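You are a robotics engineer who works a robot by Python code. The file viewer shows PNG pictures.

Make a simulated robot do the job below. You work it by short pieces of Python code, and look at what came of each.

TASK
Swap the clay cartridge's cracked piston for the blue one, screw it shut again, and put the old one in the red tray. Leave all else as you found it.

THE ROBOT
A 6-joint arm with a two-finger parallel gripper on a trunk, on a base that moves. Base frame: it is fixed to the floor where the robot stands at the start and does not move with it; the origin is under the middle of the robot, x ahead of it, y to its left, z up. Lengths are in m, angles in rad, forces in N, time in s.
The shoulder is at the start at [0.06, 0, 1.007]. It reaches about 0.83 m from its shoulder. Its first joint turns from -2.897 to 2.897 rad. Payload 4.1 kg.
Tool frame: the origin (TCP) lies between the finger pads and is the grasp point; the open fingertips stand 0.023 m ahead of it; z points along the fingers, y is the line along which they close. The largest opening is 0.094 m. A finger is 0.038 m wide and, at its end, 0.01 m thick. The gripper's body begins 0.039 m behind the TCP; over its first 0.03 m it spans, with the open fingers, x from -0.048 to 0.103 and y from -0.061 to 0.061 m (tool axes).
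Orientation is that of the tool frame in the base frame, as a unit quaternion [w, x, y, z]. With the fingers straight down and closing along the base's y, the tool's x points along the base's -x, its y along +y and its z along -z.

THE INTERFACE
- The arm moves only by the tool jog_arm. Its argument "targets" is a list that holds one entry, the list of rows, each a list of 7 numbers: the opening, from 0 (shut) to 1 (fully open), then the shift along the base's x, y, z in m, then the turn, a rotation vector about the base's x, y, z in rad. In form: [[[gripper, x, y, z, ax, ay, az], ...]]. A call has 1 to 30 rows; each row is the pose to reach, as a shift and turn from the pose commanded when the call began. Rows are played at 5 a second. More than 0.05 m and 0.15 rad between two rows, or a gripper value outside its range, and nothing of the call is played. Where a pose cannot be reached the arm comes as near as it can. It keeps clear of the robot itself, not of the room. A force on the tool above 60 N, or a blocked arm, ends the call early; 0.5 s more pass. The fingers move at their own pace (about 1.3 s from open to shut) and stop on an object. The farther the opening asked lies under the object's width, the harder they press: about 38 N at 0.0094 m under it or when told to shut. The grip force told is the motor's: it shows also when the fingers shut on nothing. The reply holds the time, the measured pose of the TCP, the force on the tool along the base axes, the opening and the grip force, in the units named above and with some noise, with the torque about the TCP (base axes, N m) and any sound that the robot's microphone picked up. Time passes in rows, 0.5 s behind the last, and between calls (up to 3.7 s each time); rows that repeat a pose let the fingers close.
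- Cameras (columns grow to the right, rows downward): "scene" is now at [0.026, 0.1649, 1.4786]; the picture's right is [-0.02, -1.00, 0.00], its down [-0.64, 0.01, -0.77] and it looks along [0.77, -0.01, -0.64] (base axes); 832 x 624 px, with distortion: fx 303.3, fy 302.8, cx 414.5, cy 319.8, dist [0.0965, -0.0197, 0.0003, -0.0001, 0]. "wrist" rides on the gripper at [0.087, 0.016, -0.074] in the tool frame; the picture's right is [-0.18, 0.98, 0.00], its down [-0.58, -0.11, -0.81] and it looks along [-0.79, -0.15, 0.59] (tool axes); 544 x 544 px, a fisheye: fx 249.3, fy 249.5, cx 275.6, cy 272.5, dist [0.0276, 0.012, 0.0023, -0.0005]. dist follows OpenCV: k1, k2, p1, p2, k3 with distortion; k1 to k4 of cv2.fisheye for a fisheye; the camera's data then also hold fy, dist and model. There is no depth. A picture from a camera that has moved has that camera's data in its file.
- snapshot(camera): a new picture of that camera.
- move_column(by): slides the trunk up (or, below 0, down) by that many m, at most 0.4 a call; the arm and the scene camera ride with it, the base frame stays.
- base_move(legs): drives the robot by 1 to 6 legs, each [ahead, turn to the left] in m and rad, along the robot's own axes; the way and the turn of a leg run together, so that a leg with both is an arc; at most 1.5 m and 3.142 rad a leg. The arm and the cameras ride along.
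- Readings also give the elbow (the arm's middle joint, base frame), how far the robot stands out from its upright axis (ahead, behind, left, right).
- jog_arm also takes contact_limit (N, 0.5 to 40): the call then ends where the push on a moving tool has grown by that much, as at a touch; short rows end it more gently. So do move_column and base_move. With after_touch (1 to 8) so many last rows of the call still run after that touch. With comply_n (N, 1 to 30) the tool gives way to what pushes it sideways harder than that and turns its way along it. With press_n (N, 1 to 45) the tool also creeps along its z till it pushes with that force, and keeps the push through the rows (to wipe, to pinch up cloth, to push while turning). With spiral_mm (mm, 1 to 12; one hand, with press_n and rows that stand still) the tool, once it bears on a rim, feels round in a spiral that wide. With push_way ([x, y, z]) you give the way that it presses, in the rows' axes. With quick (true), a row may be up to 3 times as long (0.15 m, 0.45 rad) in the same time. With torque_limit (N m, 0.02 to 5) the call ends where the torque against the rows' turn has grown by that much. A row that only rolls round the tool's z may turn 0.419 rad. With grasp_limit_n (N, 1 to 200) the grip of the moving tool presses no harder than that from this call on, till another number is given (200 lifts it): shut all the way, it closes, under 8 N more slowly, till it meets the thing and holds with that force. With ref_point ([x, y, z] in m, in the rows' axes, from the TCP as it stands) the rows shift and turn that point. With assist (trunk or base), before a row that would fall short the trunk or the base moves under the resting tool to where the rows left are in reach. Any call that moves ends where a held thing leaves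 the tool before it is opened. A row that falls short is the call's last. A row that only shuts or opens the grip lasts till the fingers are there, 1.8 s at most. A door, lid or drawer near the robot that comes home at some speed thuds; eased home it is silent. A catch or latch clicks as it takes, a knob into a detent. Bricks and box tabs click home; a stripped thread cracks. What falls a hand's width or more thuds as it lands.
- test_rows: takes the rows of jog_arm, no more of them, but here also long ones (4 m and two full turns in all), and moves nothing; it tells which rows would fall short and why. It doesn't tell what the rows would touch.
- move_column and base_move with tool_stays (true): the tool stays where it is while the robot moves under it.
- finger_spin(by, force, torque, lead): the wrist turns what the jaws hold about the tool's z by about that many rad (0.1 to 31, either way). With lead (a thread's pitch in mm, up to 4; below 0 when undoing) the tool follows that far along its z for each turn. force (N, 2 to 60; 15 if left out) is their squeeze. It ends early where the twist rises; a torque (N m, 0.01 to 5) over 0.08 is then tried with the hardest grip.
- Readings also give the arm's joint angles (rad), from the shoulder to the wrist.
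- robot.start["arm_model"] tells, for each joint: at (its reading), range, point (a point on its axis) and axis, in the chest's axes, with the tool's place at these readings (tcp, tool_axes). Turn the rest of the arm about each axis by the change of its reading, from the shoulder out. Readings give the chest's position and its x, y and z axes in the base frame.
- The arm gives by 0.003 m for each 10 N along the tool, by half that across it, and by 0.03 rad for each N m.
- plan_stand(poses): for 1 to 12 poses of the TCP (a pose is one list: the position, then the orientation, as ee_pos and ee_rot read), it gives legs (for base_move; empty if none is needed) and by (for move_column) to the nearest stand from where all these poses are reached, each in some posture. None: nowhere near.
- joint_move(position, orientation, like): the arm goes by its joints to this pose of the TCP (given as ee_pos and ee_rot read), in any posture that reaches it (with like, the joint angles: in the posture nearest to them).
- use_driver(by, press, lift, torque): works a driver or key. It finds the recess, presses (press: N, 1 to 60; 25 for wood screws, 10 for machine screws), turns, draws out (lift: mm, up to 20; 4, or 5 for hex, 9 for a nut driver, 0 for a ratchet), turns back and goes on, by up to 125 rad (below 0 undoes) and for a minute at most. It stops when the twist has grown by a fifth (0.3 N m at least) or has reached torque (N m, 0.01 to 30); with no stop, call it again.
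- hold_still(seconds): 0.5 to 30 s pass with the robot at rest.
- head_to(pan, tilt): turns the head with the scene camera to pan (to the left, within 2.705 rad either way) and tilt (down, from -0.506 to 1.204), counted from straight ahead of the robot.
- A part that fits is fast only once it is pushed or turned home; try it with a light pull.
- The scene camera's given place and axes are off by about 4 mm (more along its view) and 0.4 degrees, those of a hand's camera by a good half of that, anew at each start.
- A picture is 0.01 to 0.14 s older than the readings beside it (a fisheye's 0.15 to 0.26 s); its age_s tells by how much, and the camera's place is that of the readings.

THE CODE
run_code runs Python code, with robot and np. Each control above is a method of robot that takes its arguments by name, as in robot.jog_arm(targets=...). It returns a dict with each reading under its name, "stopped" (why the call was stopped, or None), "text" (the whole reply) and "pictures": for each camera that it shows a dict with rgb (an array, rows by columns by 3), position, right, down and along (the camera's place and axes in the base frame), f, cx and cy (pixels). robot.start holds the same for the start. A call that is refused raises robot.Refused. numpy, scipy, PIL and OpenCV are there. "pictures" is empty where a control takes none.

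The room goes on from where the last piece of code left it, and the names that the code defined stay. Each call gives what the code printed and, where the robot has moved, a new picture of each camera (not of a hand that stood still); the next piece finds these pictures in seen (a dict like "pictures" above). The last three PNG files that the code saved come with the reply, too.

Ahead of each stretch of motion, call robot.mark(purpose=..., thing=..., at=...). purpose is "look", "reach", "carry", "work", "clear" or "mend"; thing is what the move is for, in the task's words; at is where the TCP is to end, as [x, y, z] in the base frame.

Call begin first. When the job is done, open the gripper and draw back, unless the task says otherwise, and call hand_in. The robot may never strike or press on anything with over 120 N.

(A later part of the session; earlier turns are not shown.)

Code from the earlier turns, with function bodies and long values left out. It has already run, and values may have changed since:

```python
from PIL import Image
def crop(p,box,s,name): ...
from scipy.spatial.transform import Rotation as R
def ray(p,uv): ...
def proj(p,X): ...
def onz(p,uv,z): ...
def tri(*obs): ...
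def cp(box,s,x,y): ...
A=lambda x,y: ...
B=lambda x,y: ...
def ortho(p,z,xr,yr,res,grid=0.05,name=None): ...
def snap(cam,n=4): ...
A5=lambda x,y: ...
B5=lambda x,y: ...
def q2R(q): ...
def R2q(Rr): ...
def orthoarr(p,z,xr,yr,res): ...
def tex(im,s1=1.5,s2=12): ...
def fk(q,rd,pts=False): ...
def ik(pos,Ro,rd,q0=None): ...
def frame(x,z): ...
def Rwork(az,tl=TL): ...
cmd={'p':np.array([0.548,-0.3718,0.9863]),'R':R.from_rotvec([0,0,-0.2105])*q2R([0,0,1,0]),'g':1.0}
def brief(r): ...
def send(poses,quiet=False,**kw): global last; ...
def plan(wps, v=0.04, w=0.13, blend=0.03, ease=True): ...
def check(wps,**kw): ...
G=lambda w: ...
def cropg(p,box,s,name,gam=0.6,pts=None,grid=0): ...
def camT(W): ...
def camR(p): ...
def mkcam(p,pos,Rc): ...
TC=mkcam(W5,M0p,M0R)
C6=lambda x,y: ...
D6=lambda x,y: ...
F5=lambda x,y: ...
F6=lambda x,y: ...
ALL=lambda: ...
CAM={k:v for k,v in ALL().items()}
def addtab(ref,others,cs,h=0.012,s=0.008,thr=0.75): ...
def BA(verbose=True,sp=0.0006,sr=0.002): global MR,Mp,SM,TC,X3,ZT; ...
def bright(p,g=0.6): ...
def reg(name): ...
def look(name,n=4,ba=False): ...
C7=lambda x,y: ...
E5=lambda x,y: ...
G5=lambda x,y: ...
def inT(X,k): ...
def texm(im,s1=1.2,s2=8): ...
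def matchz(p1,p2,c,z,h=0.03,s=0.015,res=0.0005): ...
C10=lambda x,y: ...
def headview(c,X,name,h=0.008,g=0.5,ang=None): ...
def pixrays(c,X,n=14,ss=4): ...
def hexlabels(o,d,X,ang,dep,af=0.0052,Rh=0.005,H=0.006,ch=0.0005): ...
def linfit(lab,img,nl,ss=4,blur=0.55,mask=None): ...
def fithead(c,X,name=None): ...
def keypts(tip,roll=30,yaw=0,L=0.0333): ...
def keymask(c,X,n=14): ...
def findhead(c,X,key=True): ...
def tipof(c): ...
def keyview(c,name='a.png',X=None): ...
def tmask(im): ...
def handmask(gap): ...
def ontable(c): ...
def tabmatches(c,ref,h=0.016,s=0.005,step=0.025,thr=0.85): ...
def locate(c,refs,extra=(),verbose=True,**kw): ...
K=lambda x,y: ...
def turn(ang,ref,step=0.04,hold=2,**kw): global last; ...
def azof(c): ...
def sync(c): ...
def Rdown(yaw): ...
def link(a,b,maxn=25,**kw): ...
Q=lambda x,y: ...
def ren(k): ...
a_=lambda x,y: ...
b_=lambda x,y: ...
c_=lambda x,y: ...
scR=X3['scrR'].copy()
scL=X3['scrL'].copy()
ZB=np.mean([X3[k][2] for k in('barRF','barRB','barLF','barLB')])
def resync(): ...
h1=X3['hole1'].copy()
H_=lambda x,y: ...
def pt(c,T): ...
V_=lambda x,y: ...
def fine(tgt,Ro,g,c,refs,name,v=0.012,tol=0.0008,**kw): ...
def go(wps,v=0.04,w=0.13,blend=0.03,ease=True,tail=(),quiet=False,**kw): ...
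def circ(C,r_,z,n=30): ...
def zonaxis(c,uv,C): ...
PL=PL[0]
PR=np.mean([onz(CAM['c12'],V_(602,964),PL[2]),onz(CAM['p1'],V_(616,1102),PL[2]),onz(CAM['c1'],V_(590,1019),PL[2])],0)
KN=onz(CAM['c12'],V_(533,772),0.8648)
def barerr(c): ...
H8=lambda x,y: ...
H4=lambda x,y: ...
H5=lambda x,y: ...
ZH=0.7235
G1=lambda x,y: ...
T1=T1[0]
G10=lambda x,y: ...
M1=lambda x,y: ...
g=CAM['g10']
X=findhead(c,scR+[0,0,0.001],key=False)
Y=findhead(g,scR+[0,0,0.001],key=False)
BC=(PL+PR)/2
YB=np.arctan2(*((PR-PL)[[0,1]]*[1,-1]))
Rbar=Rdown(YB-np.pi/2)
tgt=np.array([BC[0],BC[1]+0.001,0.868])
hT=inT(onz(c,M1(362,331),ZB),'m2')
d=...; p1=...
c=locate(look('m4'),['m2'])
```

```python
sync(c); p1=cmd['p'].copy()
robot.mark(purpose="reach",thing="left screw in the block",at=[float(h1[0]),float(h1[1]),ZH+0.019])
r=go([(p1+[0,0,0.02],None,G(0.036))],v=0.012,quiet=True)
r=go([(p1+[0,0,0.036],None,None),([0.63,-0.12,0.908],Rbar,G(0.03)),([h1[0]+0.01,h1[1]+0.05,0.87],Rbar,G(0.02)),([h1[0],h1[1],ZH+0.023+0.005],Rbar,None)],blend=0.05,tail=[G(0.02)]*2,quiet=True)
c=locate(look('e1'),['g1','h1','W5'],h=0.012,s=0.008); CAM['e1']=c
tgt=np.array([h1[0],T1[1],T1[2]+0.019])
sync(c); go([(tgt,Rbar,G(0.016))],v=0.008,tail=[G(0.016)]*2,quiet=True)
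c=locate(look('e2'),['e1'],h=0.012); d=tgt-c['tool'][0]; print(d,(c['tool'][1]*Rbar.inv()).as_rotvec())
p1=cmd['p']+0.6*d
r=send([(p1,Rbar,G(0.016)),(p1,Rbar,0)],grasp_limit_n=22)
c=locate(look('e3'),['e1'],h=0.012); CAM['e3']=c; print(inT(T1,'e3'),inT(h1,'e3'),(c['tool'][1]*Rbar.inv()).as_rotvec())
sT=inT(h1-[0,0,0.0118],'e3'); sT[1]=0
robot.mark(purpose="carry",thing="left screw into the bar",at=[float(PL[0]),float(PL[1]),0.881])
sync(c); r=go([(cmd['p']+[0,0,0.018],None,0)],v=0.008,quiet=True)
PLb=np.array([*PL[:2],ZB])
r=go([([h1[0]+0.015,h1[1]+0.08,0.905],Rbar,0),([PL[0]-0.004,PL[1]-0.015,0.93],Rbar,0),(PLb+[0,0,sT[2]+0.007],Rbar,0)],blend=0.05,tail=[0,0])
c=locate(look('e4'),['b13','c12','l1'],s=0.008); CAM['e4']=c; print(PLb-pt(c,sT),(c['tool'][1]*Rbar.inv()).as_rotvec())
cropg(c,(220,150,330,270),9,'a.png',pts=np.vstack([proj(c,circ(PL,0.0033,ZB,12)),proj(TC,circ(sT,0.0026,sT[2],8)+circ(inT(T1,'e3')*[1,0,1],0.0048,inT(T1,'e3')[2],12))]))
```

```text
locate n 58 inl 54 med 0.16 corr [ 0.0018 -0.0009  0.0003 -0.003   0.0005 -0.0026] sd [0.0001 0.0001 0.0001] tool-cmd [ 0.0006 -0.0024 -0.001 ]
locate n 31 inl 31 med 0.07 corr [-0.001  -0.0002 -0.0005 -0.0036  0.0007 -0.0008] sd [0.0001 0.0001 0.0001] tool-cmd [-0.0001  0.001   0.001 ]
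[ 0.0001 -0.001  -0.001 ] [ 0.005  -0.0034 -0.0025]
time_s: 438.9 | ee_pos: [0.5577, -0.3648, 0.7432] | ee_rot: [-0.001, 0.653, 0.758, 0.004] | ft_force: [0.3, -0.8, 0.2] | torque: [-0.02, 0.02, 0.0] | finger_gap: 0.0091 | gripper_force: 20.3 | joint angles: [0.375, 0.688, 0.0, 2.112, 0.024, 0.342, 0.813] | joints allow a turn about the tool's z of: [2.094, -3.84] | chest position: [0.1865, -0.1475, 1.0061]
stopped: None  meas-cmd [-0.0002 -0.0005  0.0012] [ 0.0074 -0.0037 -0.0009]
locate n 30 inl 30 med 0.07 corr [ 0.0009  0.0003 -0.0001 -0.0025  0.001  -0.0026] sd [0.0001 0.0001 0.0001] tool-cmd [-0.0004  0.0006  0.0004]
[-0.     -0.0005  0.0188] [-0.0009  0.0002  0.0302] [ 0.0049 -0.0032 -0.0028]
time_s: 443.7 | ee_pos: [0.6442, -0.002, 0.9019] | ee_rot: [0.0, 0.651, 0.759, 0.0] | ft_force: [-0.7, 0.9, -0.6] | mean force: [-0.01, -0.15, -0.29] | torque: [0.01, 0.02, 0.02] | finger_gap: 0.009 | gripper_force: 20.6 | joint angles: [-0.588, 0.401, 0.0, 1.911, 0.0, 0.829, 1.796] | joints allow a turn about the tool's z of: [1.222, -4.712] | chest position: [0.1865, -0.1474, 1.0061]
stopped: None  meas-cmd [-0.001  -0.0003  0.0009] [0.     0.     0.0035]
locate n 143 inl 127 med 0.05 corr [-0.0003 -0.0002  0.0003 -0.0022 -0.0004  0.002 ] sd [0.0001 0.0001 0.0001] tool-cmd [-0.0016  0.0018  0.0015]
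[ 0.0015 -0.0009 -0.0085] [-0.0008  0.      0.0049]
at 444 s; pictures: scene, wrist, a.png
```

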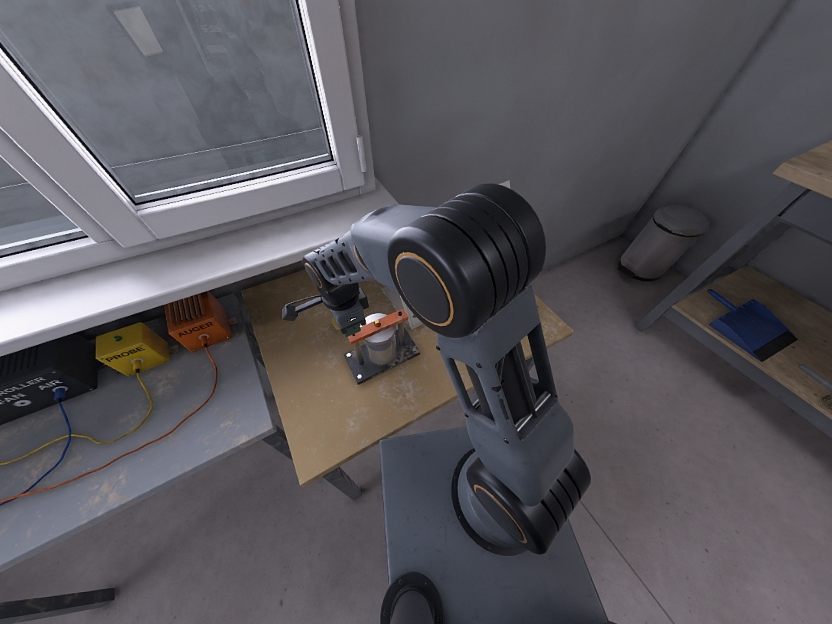

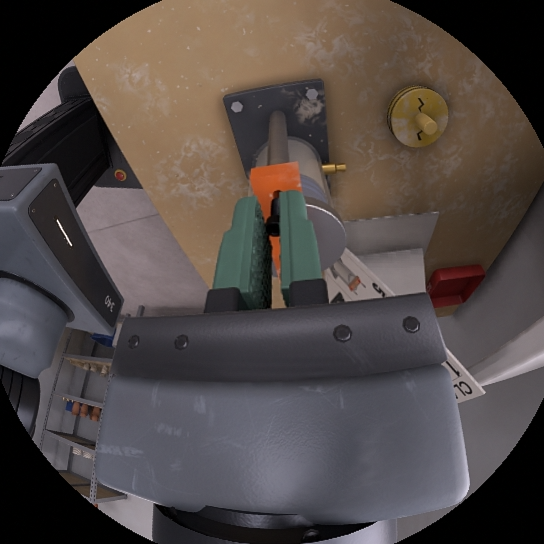

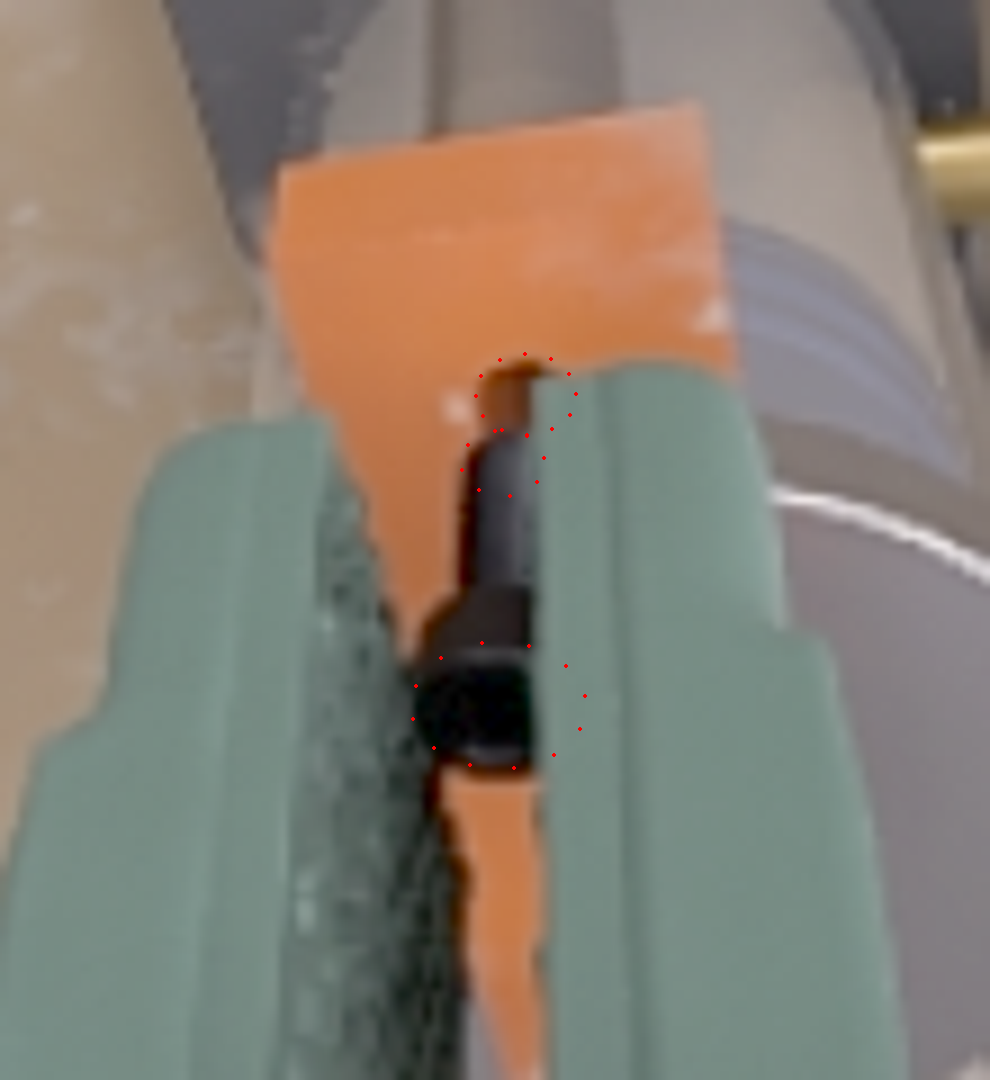

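```python
sT=np.array([-0.001,0.0003,0.0419]); HL=PLb+[0,-0.0003,0]; d=HL-pt(c,sT)
r=go([(cmd['p']+d+[0,0,0.002],Rbar,0)],v=0.005,tail=[0,0],quiet=True)
c=locate(look('e5'),['e4']); d=HL-pt(c,sT); print(d)
r=go([(cmd['p']+[d[0]*.8,d[1]*.8,-0.0005],Rbar,0),(cmd['p']+d*[.8,.8,1]-[0,0,0.010],Rbar,0)],v=0.002,ease=False,blend=0,contact_limit=4,tail=[0])
c=locate(look('e6'),['e4']); CAM['e6']=c; d=PL-pt(c,sT); print(d)
if not r['stopped']:
    robot.mark(purpose="work",thing="left screw (screw in)",at=[float(PL[0]),float(PL[1]),0.877])
    p1=cmd['p']+[d[0]*.8,d[1]*.8,-0.001]
    r=send([(p1,Rbar,0)]*4,press_n=5)
    c=locate(look('e7'),['e4']); CAM['e7']=c; print(PL-pt(c,sT),c['tool'][0]-PL)
cropg(c,(220,150,330,270),9,'a.png',pts=proj(c,circ(PL,0.0033,ZB,12)))
```

```text
locate n 105 inl 105 med 0.04 corr [ 0.0005  0.0016 -0.0004 -0.0013  0.0005  0.002 ] sd [0.0001 0.0001 0.    ] tool-cmd [-0.0002  0.0015  0.0011]
[-0.0014  0.0003 -0.0016]
time_s: 447.1 | ee_pos: [0.6456, -0.0025, 0.8834] | ee_rot: [0.0, 0.651, 0.759, 0.0] | ft_force: [-0.1, -0.3, 0.0] | torque: [-0.04, 0.03, 0.0] | finger_gap: 0.009 | gripper_force: 20.5 | joint angles: [-0.583, 0.438, 0.0, 1.922, 0.0, 0.78, 1.791] | joints allow a turn about the tool's z of: [1.222, -4.712] | chest position: [0.1865, -0.1474, 1.0061]
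stopped: None  meas-cmd [0.0004 0.0002 0.0006] [0.     0.     0.0035]
locate n 106 inl 105 med 0.05 corr [-0.0008  0.0008 -0.0009  0.001  -0.0002  0.0015] sd [0.0001 0.0001 0.    ] tool-cmd [-0.0009  0.0011  0.0003]
[ 0.0004  0.0008 -0.0027]
time_s: 448.1 | ee_pos: [0.6455, -0.0028, 0.8803] | ee_rot: [0.0, 0.651, 0.759, 0.001] | ft_force: [-0.1, -0.8, 5.4] | mean force: [0.17, -0.29, 3.56] | torque: [-0.01, 0.04, 0.02] | finger_gap: 0.009 | gripper_force: 20.6 | joint angles: [-0.583, 0.447, 0.0, 1.92, 0.0, 0.773, 1.791] | joints allow a turn about the tool's z of: [1.222, -4.712] | chest position: [0.1862, -0.1475, 1.0062]
stopped: None  meas-cmd [0. 0. 0.] [ 0.0015 -0.0013  0.0035]
locate n 105 inl 104 med 0.04 corr [-0.0001  0.0005 -0.0004 -0.0018 -0.0013  0.0018] sd [0.0001 0.0001 0.    ] tool-cmd [-0.0003  0.0012  0.0001]
[-0.0006  0.0008 -0.    ] [0.0001 0.0001 0.0419]
at 448 s; pictures: scene, wrist, a.png
```

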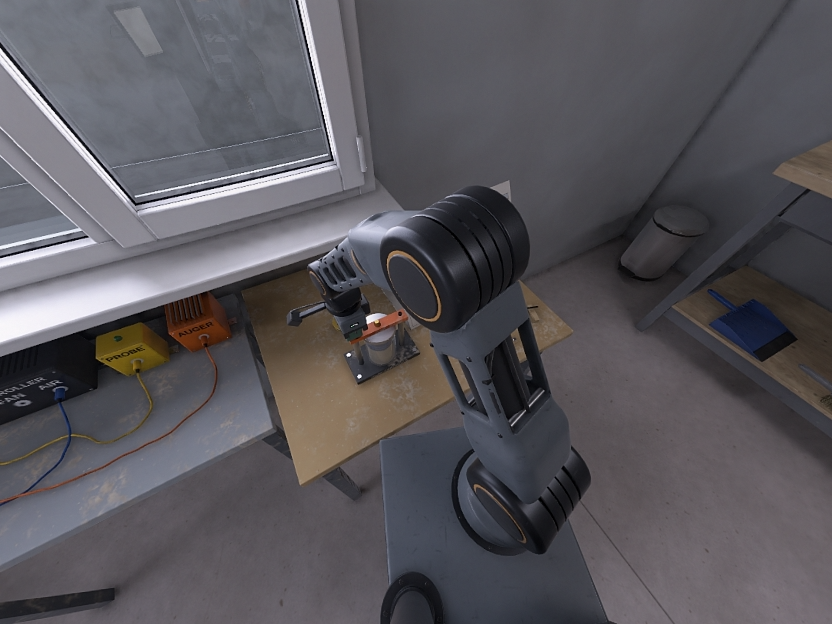

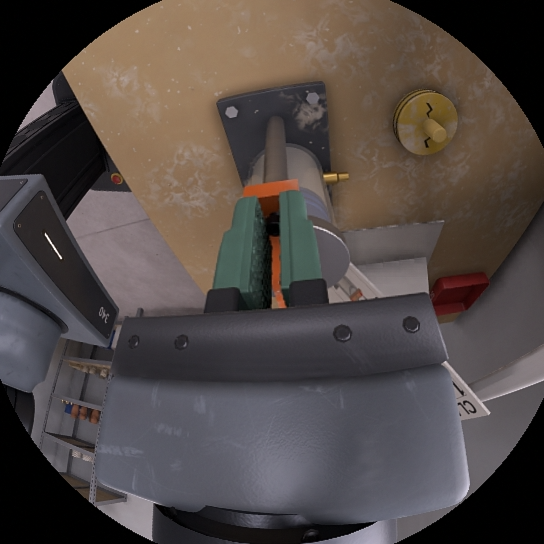

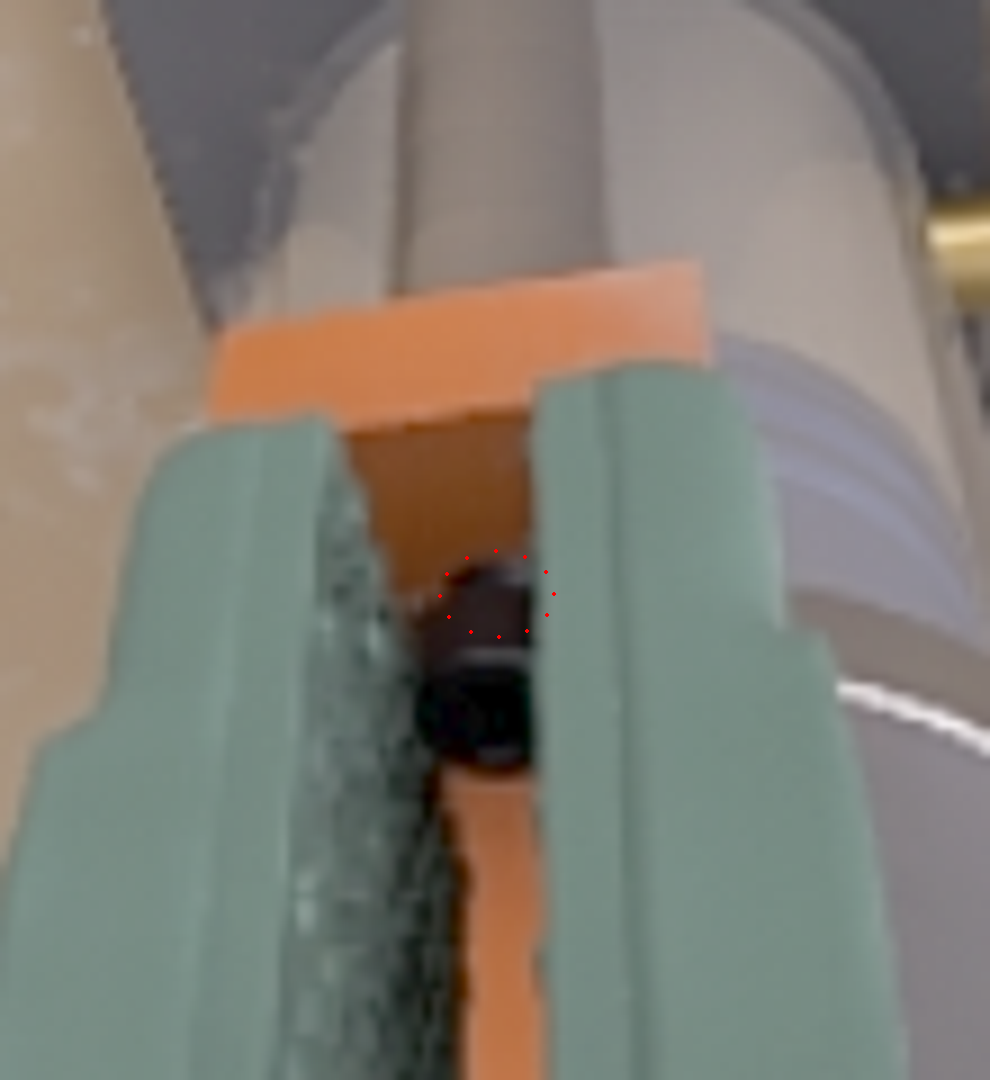

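```python
p1=cmd['p'].copy()
r=send([(p1,R.from_rotvec([0,0,-a])*Rbar,0) for a in(0.2,0.45,0.7,0.95,1.0)],press_n=5)
p1=cmd['p'].copy()
r=send([(p1,cmd['R'],G(0.016)),(p1+[0,0,0.0015],cmd['R'],G(0.016)),(p1+[0,0,0.0015],cmd['R'],G(0.016))])
c=locate(look('e8'),['e4','l4','k7','s4'],s=0.008); CAM['e8']=c; print(c['tool'][0]-PL,c['tool'][0][2]-0.023-ZB)
X=findhead(c,np.array([*PL[:2],0.862]),key=False); print(X,zonaxis(c,proj(c,X),PL))
cropg(c,(220,150,330,270),9,'a.png',pts=proj(c,[[*PL[:2],0.857+z] for z in(0,0.0025,0.005)]))
```

```text
time_s: 449.5 | ee_pos: [0.6455, -0.0028, 0.8802] | ee_rot: [0.001, 0.936, 0.353, 0.0] | ft_force: [0.1, -0.2, 5.1] | torque: [0.0, 0.04, -0.01] | finger_gap: 0.009 | gripper_force: 20.7 | joint angles: [-0.585, 0.447, 0.0, 1.92, -0.002, 0.773, 2.794] | joints allow a turn about the tool's z of: [0.175, -5.76] | chest position: [0.1862, -0.1475, 1.0061]
stopped: None  meas-cmd [0. 0. 0.] [0. 0. 0.]
time_s: 450.8 | ee_pos: [0.6455, -0.0026, 0.8801] | ee_rot: [0.001, 0.936, 0.352, 0.0] | ft_force: [-0.9, -0.5, 0.4] | torque: [-0.04, 0.01, -0.02] | finger_gap: 0.0163 | gripper_force: 0.1 | joint angles: [-0.585, 0.447, 0.0, 1.922, -0.003, 0.773, 2.796] | joints allow a turn about the tool's z of: [0.175, -5.76] | chest position: [0.1865, -0.1474, 1.0061]
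stopped: None  meas-cmd [ 0.      0.0002 -0.0016] [-0.     -0.     -0.0019]
locate n 74 inl 49 med 0.21 corr [ 0.0008  0.0018  0.001  -0.0024  0.0053 -0.0007] sd [0.0001 0.0002 0.0001] tool-cmd [ 0.001   0.0022 -0.0011]
[0.0013 0.0011 0.0422] 0.005665186093524732
[ 0.6456 -0.0013  0.862 ] [ 0.6451 -0.0016  0.8614]
at 451 s; pictures: scene, wrist, a.png
```

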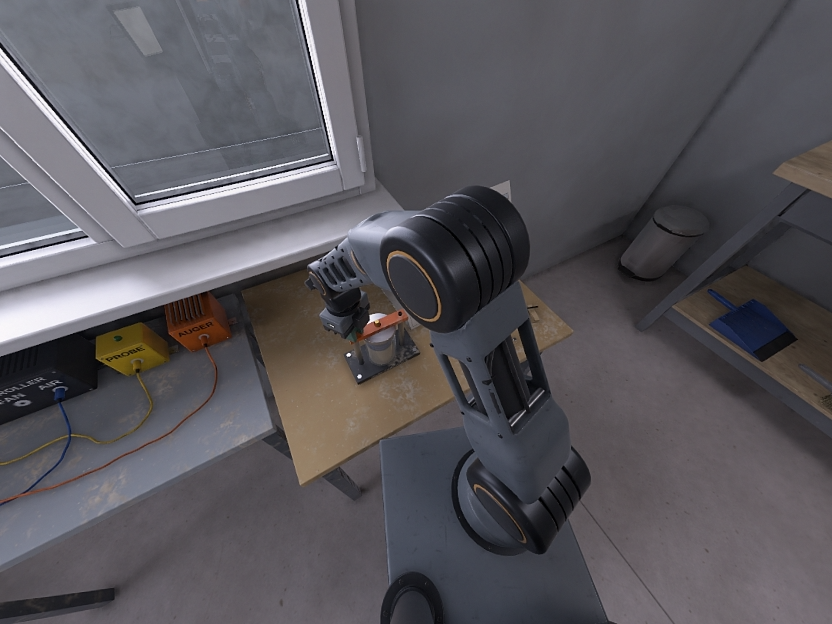

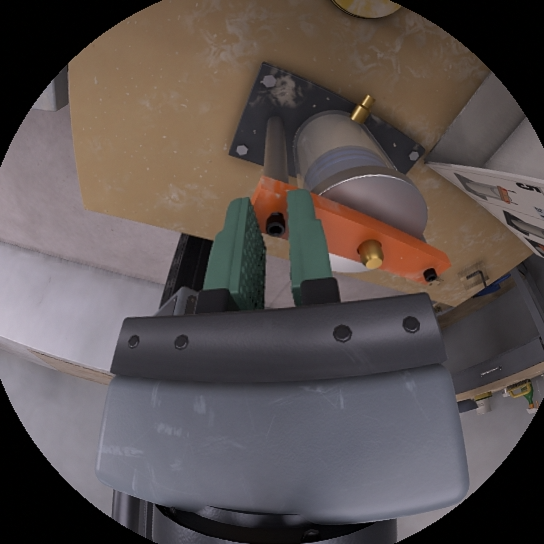

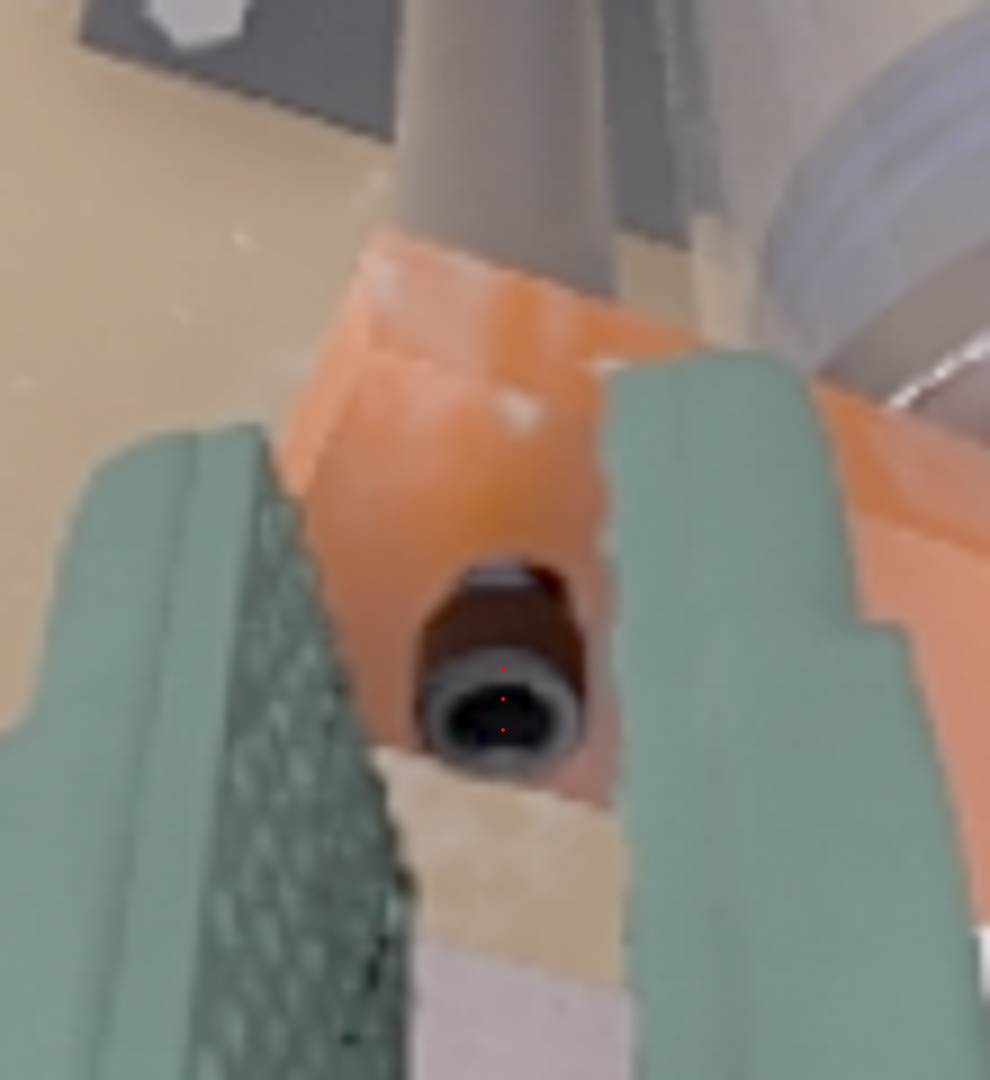

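```python
r=robot.finger_spin(by=31,force=20,lead=0.8); last=r; brief(r); print(r['stopped']); resync()
c=locate(look('e9'),['e4','l4','l1','e8'],s=0.008); CAM['e9']=c; print(c['tool'][0]-PL,c['tool'][0][2]-0.023-ZB)
cropg(c,(220,150,330,270),9,'a.png',pts=proj(c,[[*PL[:2],0.857+z] for z in(0,0.0025,0.005)]))
```

```text
time_s: 513.8 | ee_pos: [0.6453, -0.0025, 0.8759] | ee_rot: [0.001, 0.907, 0.421, -0.003] | ft_force: [-0.2, -0.3, 1.7] | mean force: [0.19, 0.36, 0.59] | torque: [0.02, -0.01, -0.01] | finger_gap: 0.017 | gripper_force: 0.0 | joint angles: [-0.585, 0.459, 0.0, 1.92, -0.003, 0.768, 2.648] | chest position: [0.1865, -0.1474, 1.0061] | fingers rolled: 28.1 | strokes: 10
None
locate n 171 inl 141 med 0.12 corr [ 0.0016  0.0019 -0.0002 -0.0009  0.0041 -0.002 ] sd [0.0001 0.0001 0.    ] tool-cmd [ 0.0009  0.0017 -0.0002]
[0.0011 0.0009 0.0372] 0.0006839002472478484
at 514 s; pictures: scene, wrist, a.png
```

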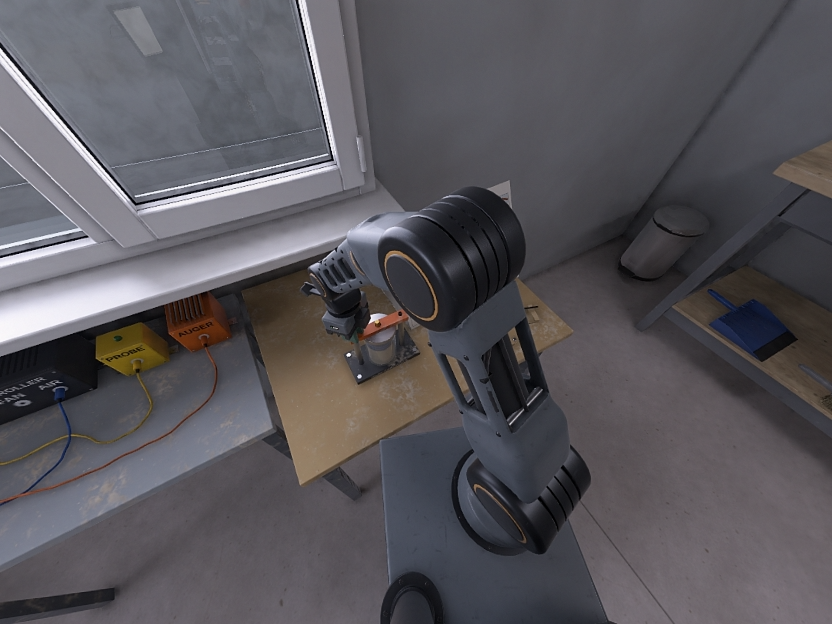

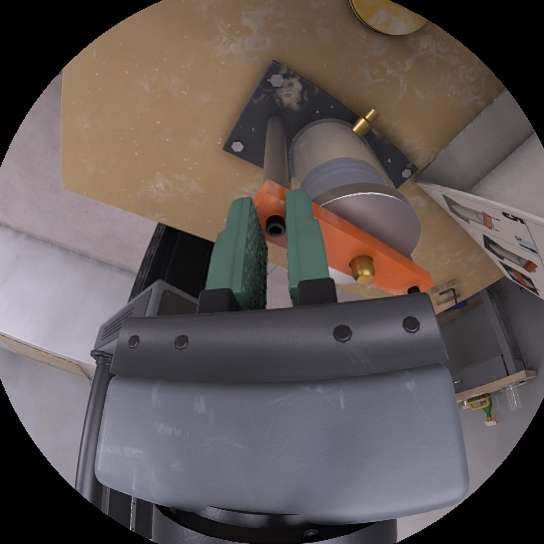

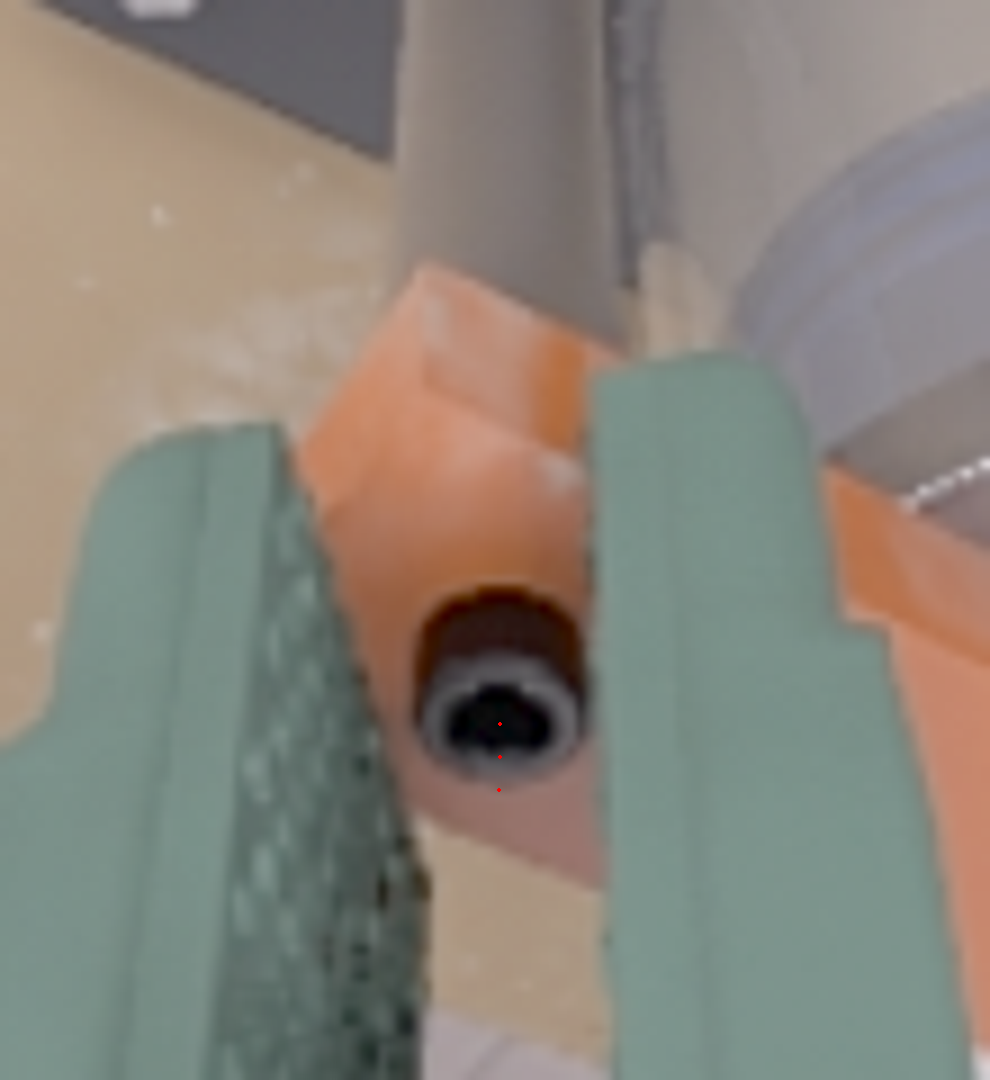

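```python
r=send([(cmd['p']+[-0.0005,-0.0004,0.0014],cmd['R'],cmd['g'])]*2,quiet=True)
c=locate(look('e10'),['e9']); print(c['tool'][0]-PL,c['tool'][0][2]-0.023-ZB)
r=robot.finger_spin(by=12,force=20,lead=0.3,torque=0.2); last=r; brief(r); print(r['stopped']); resync()
c=locate(look('e11'),['e4','l4','l1','e9'],s=0.008); CAM['e11']=c; print(c['tool'][0]-PL,c['tool'][0][2]-0.023-ZB)
cropg(c,(220,150,330,270),9,'a.png',pts=proj(c,[[*PL[:2],0.857+z] for z in(0,0.0025,0.005)]))
```

```text
locate n 89 inl 88 med 0.06 corr [ 0.0014  0.0016 -0.0009 -0.0028  0.0056 -0.001 ] sd [0.0001 0.0001 0.    ] tool-cmd [ 0.0007  0.0017 -0.0016]
[0.0003 0.0006 0.0372] 0.0006800900620047567
time_s: 548.3 | ee_pos: [0.6465, -0.0019, 0.8744] | ee_rot: [-0.006, -0.318, 0.948, -0.003] | ft_force: [0.8, 0.2, -0.3] | mean force: [0.08, -0.32, 0.37] | torque: [0.0, -0.02, 0.0] | finger_gap: 0.0164 | gripper_force: 0.1 | joint angles: [-0.586, 0.466, 0.0, 1.908, -0.009, 0.78, -0.265] | chest position: [0.1865, -0.1474, 1.0061] | fingers rolled: 4.835 | strokes: 7 | stopped: it turns too hard, or the strokes slip, at about 0.12 N m
it turns too hard, or the strokes slip, at about 0.12 N m
locate n 100 inl 75 med 0.14 corr [ 0.0004 -0.0007  0.0005 -0.0003  0.0011  0.0005] sd [0.0002 0.0002 0.0002] tool-cmd [-0.0001  0.0015  0.0009]
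[0.0013 0.0014 0.0368] 0.0003018692898878461
at 548 s; pictures: scene, wrist, a.png
```

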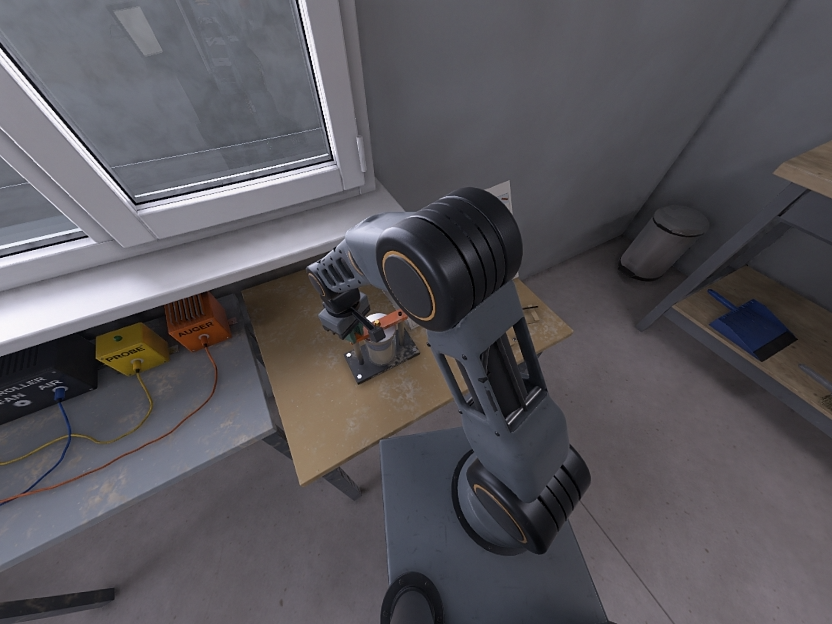

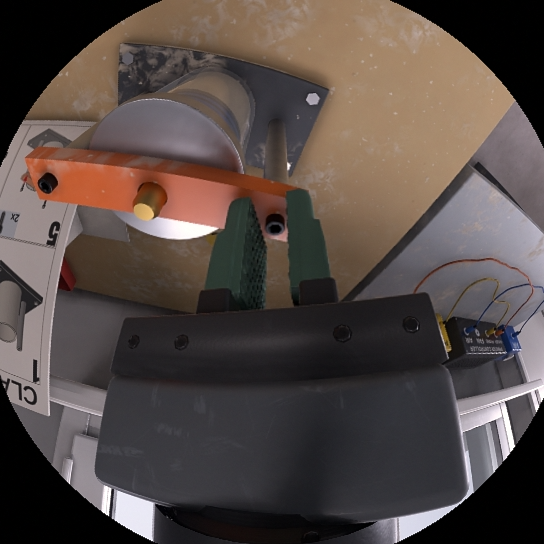

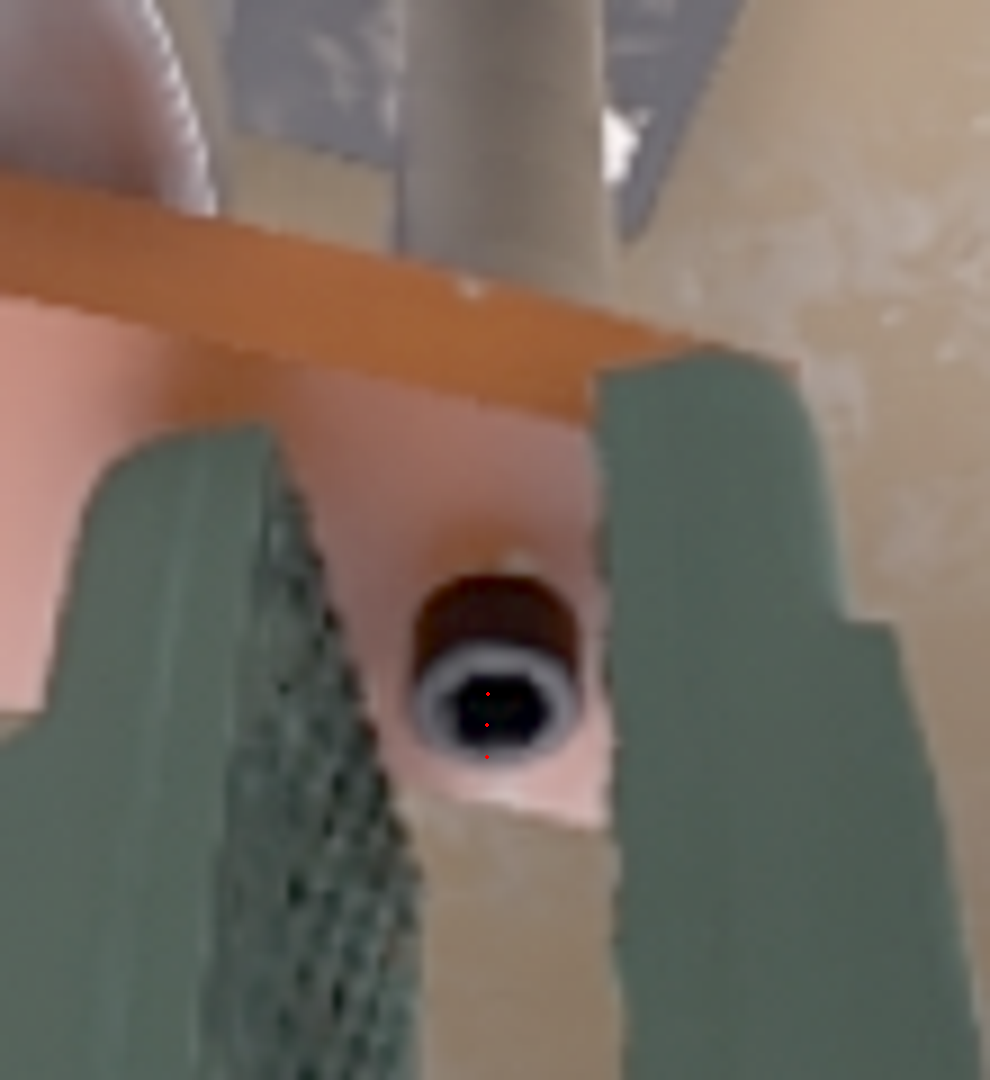

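```python
import inspect
print(last['text'])
print(list(CAM.keys()))
print(X3)
c=look('f1'); c=locate(c,['s1','l1','g10'])
CAM['f1']=c
cropg(c,(120,120,440,440),3,'a.png')
sc=snap('scene'); crop(sc,(0,0,832,624),1.5,'b.png')
```

```text
time_s: 548.3
ee_pos: [0.6465, -0.0019, 0.8744]
ee_rot: [-0.006, -0.318, 0.948, -0.003]
ft_force: [0.8, 0.2, -0.3]
mean force: [0.08, -0.32, 0.37]
torque: [0.0, -0.02, 0.0]
finger_gap: 0.0164
gripper_force: 0.1
joint angles: [-0.586, 0.466, 0.0, 1.908, -0.009, 0.78, -0.265]
elbow: [0.4073, -0.0947, 1.2702]
trunk travel left (down, up): [-0.437, 0.153]
robot x, y, heading: [0.183, -0.145, -0.213]
stands out: [0.477, 0.26, 0.295, 0.268]
chest position: [0.1865, -0.1474, 1.0061]
chest axes: [[0.9779, -0.2089, 0.0], [0.2089, 0.9779, -0.0001], [0.0, 0.0001, 1.0]]
head pan, tilt: [-0.152, 0.948]
fingers rolled: 4.835
strokes: 7
stopped: it turns too hard, or the strokes slip, at about 0.12 N m
['W5', 'W6', 'W0', 'S0', 'S5', 'W7', 'W8', 'W9', 'W10', 'k1', 'k2', 'k3', 'k4', 'k5', 'k6', 'k7', 'k8', 'k9', 'k10', 'k11', 'k12', 'k13', 'k14', 's1', 'Wk5', 'Wk6', 'Wk7', 'Ws1', 'Wk14', 's2', 's3', 's4', 's5', 's6', 'h1', 'h2', 'h3', 'h4', 'l1', 'l2', 'l3', 'l4', 'h5', 'h6', 'h7', 'h8', 'b1', 'b2', 'b3', 'b4', 'b5', 'b6', 'c1', 'c2', 'c3', 'c4', 'c5', 'c6', 'p1', 'p2', 'p3', 'p4', 'p5', 'n1', 'n2', 'n3', 'n4', 'n5', 'n6', 'c7', 'c8', 'c9', 'c10', 'c11', 'c12', 'b7', 'b8', 'b9', 'b10', 'b11', 'b12', 'b13', 'g1', 'g2', 'g3', 'g4', 'g5', 'g6', 'g7', 'g8', 'g9', 'g10', 'm1', 'm2', 'm3', 'm4', 'e1', 'e2', 'e3', 'e4', 'e5', 'e6', 'e7', 'e8', 'e9', 'e10', 'e11']
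{'hole1': array([ 0.5579, -0.3644,  0.7122]), 'hole2': array([ 0.5644, -0.4078,  0.7121]), 'bs2': array([ 0.5683, -0.4374,  0.7045]), 'klong': array([ 0.6405, -0.5589,  0.7163]), 'kshort': array([ 0.6229, -0.4614,  0.7169]), 'scrR': array([ 0.6636, -0.1242,  0.857 ]), 'scrL': array([ 0.6448, -0.0013,  0.8577]), 'barRF': array([ 0.6514, -0.1401,  0.8518]), 'barRB': array([ 0.6789, -0.1363,  0.8524]), 'barRFlow': array([ 0.6509, -0.1402,  0.841 ]), 'boltRB': array([ 0.7035, -0.1397,  0.7178]), 'fit': array([ 0.6542, -0.0626,  0.8645]), 'barLF': array([0.6291, 0.0106, 0.8517]), 'barLB': array([0.6568, 0.0149, 0.852 ]), 'barLFlow': array([0.6291, 0.0104, 0.8398]), 'boltLF': array([0.6055, 0.0141, 0.7173]), 'knob': array([0.7403, 0.1192, 0.7409])}
locate n 36 inl 35 med 0.09 corr [-0.     -0.0008  0.0004 -0.0002 -0.0002 -0.0014] sd [0.0003 0.0002 0.0001] tool-cmd [-0.0005  0.0015  0.0008]
at 548 s; pictures: a.png, b.png
```

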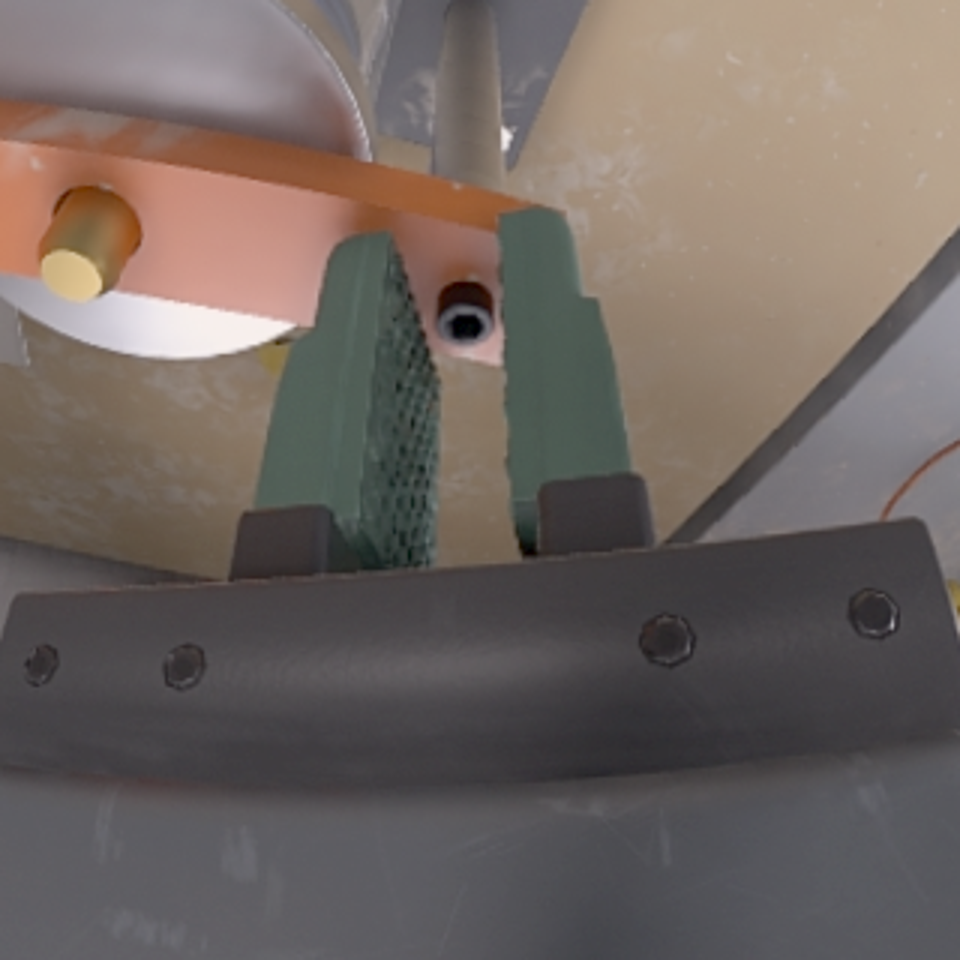

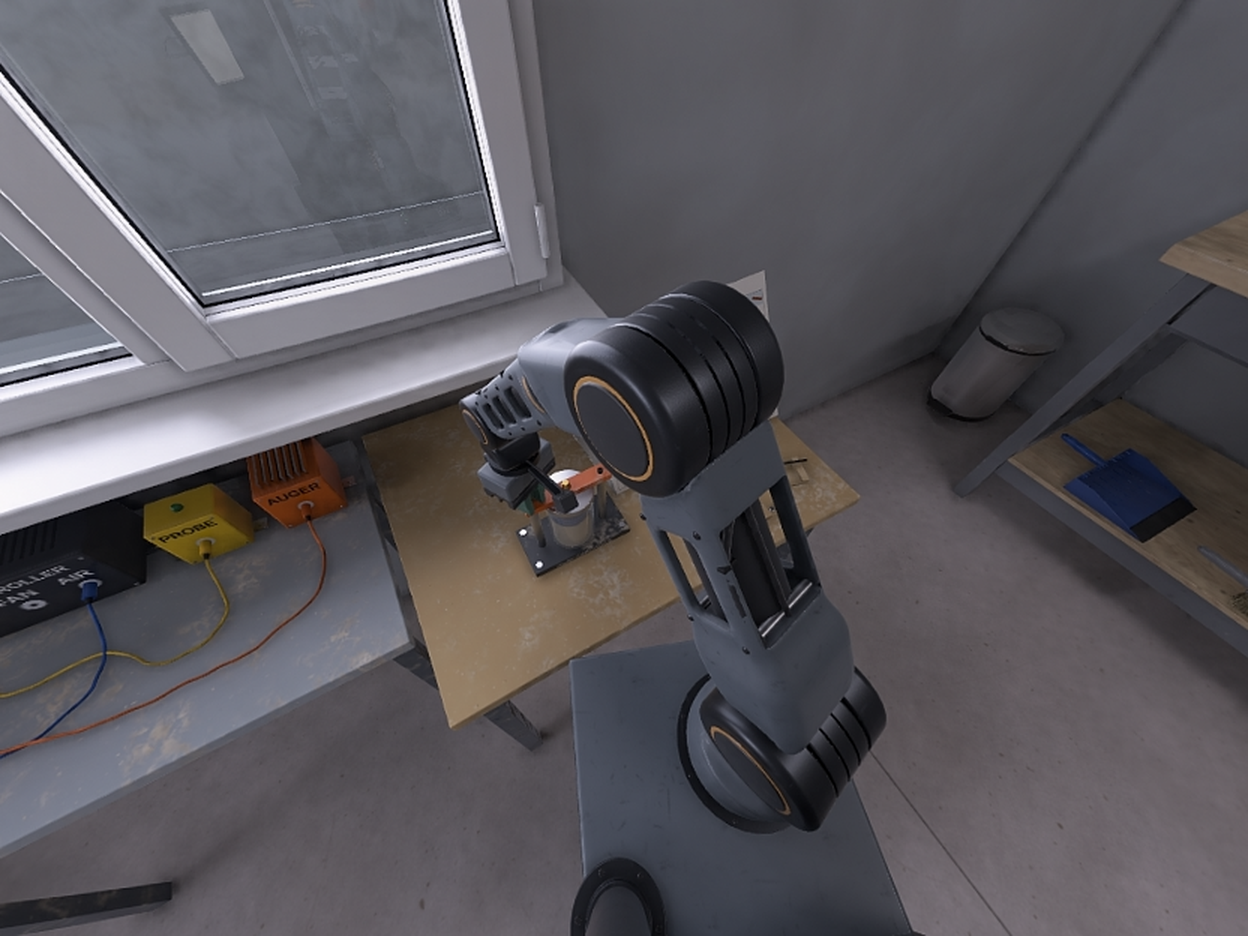

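```python
def ring(X,r,dz=0,n=36): return np.array([np.array(X)+[r*np.cos(a),r*np.sin(a),dz] for a in np.linspace(0,2*np.pi,n,endpoint=False)])
def headcmp(items,name,h=22,s=12):
    ims=[]
    for k,X in items:
        cc=CAM[k] if isinstance(k,str) else k
        u,v=np.round(proj(cc,X)).astype(int)
        cropg(cc,(u-h,v-h,u+h,v+h),s,'t.png',gam=0.5,pts=np.vstack([proj(cc,ring(X,0.005)),proj(cc,ring([X[0],X[1],ZB],0.005))]))
        ims.append(np.array(Image.open('t.png')))
        print(k if isinstance(k,str) else '',cc['tool'][0],cc['tool'][1].as_rotvec())
    Image.fromarray(np.hstack(ims)).save(name)
headcmp([('f1',scL),('l1',scL),('l2',scL)],'a.png')
corn=np.array([X3[k] for k in('barLF','barLB','barRB','barRF')])
edge=np.vstack([np.linspace(corn[i],corn[(i+1)%4],20) for i in range(4)])
cropg(c,(0,100,400,300),3.5,'b.png',pts=np.vstack([proj(c,edge),proj(c,ring(scR,0.005))]))
import os; os.remove('t.png')
```

```text
f1 [ 0.646  -0.0004  0.8752] [ 0.9932 -2.9661  0.0105]
l1 [0.6432 0.0012 0.8866] [ 0.2367 -3.1316  0.0051]
l2 [ 0.6453 -0.0027  0.8766] [ 0.2382 -3.1323  0.0022]
at 548 s; pictures: a.png, b.png
```

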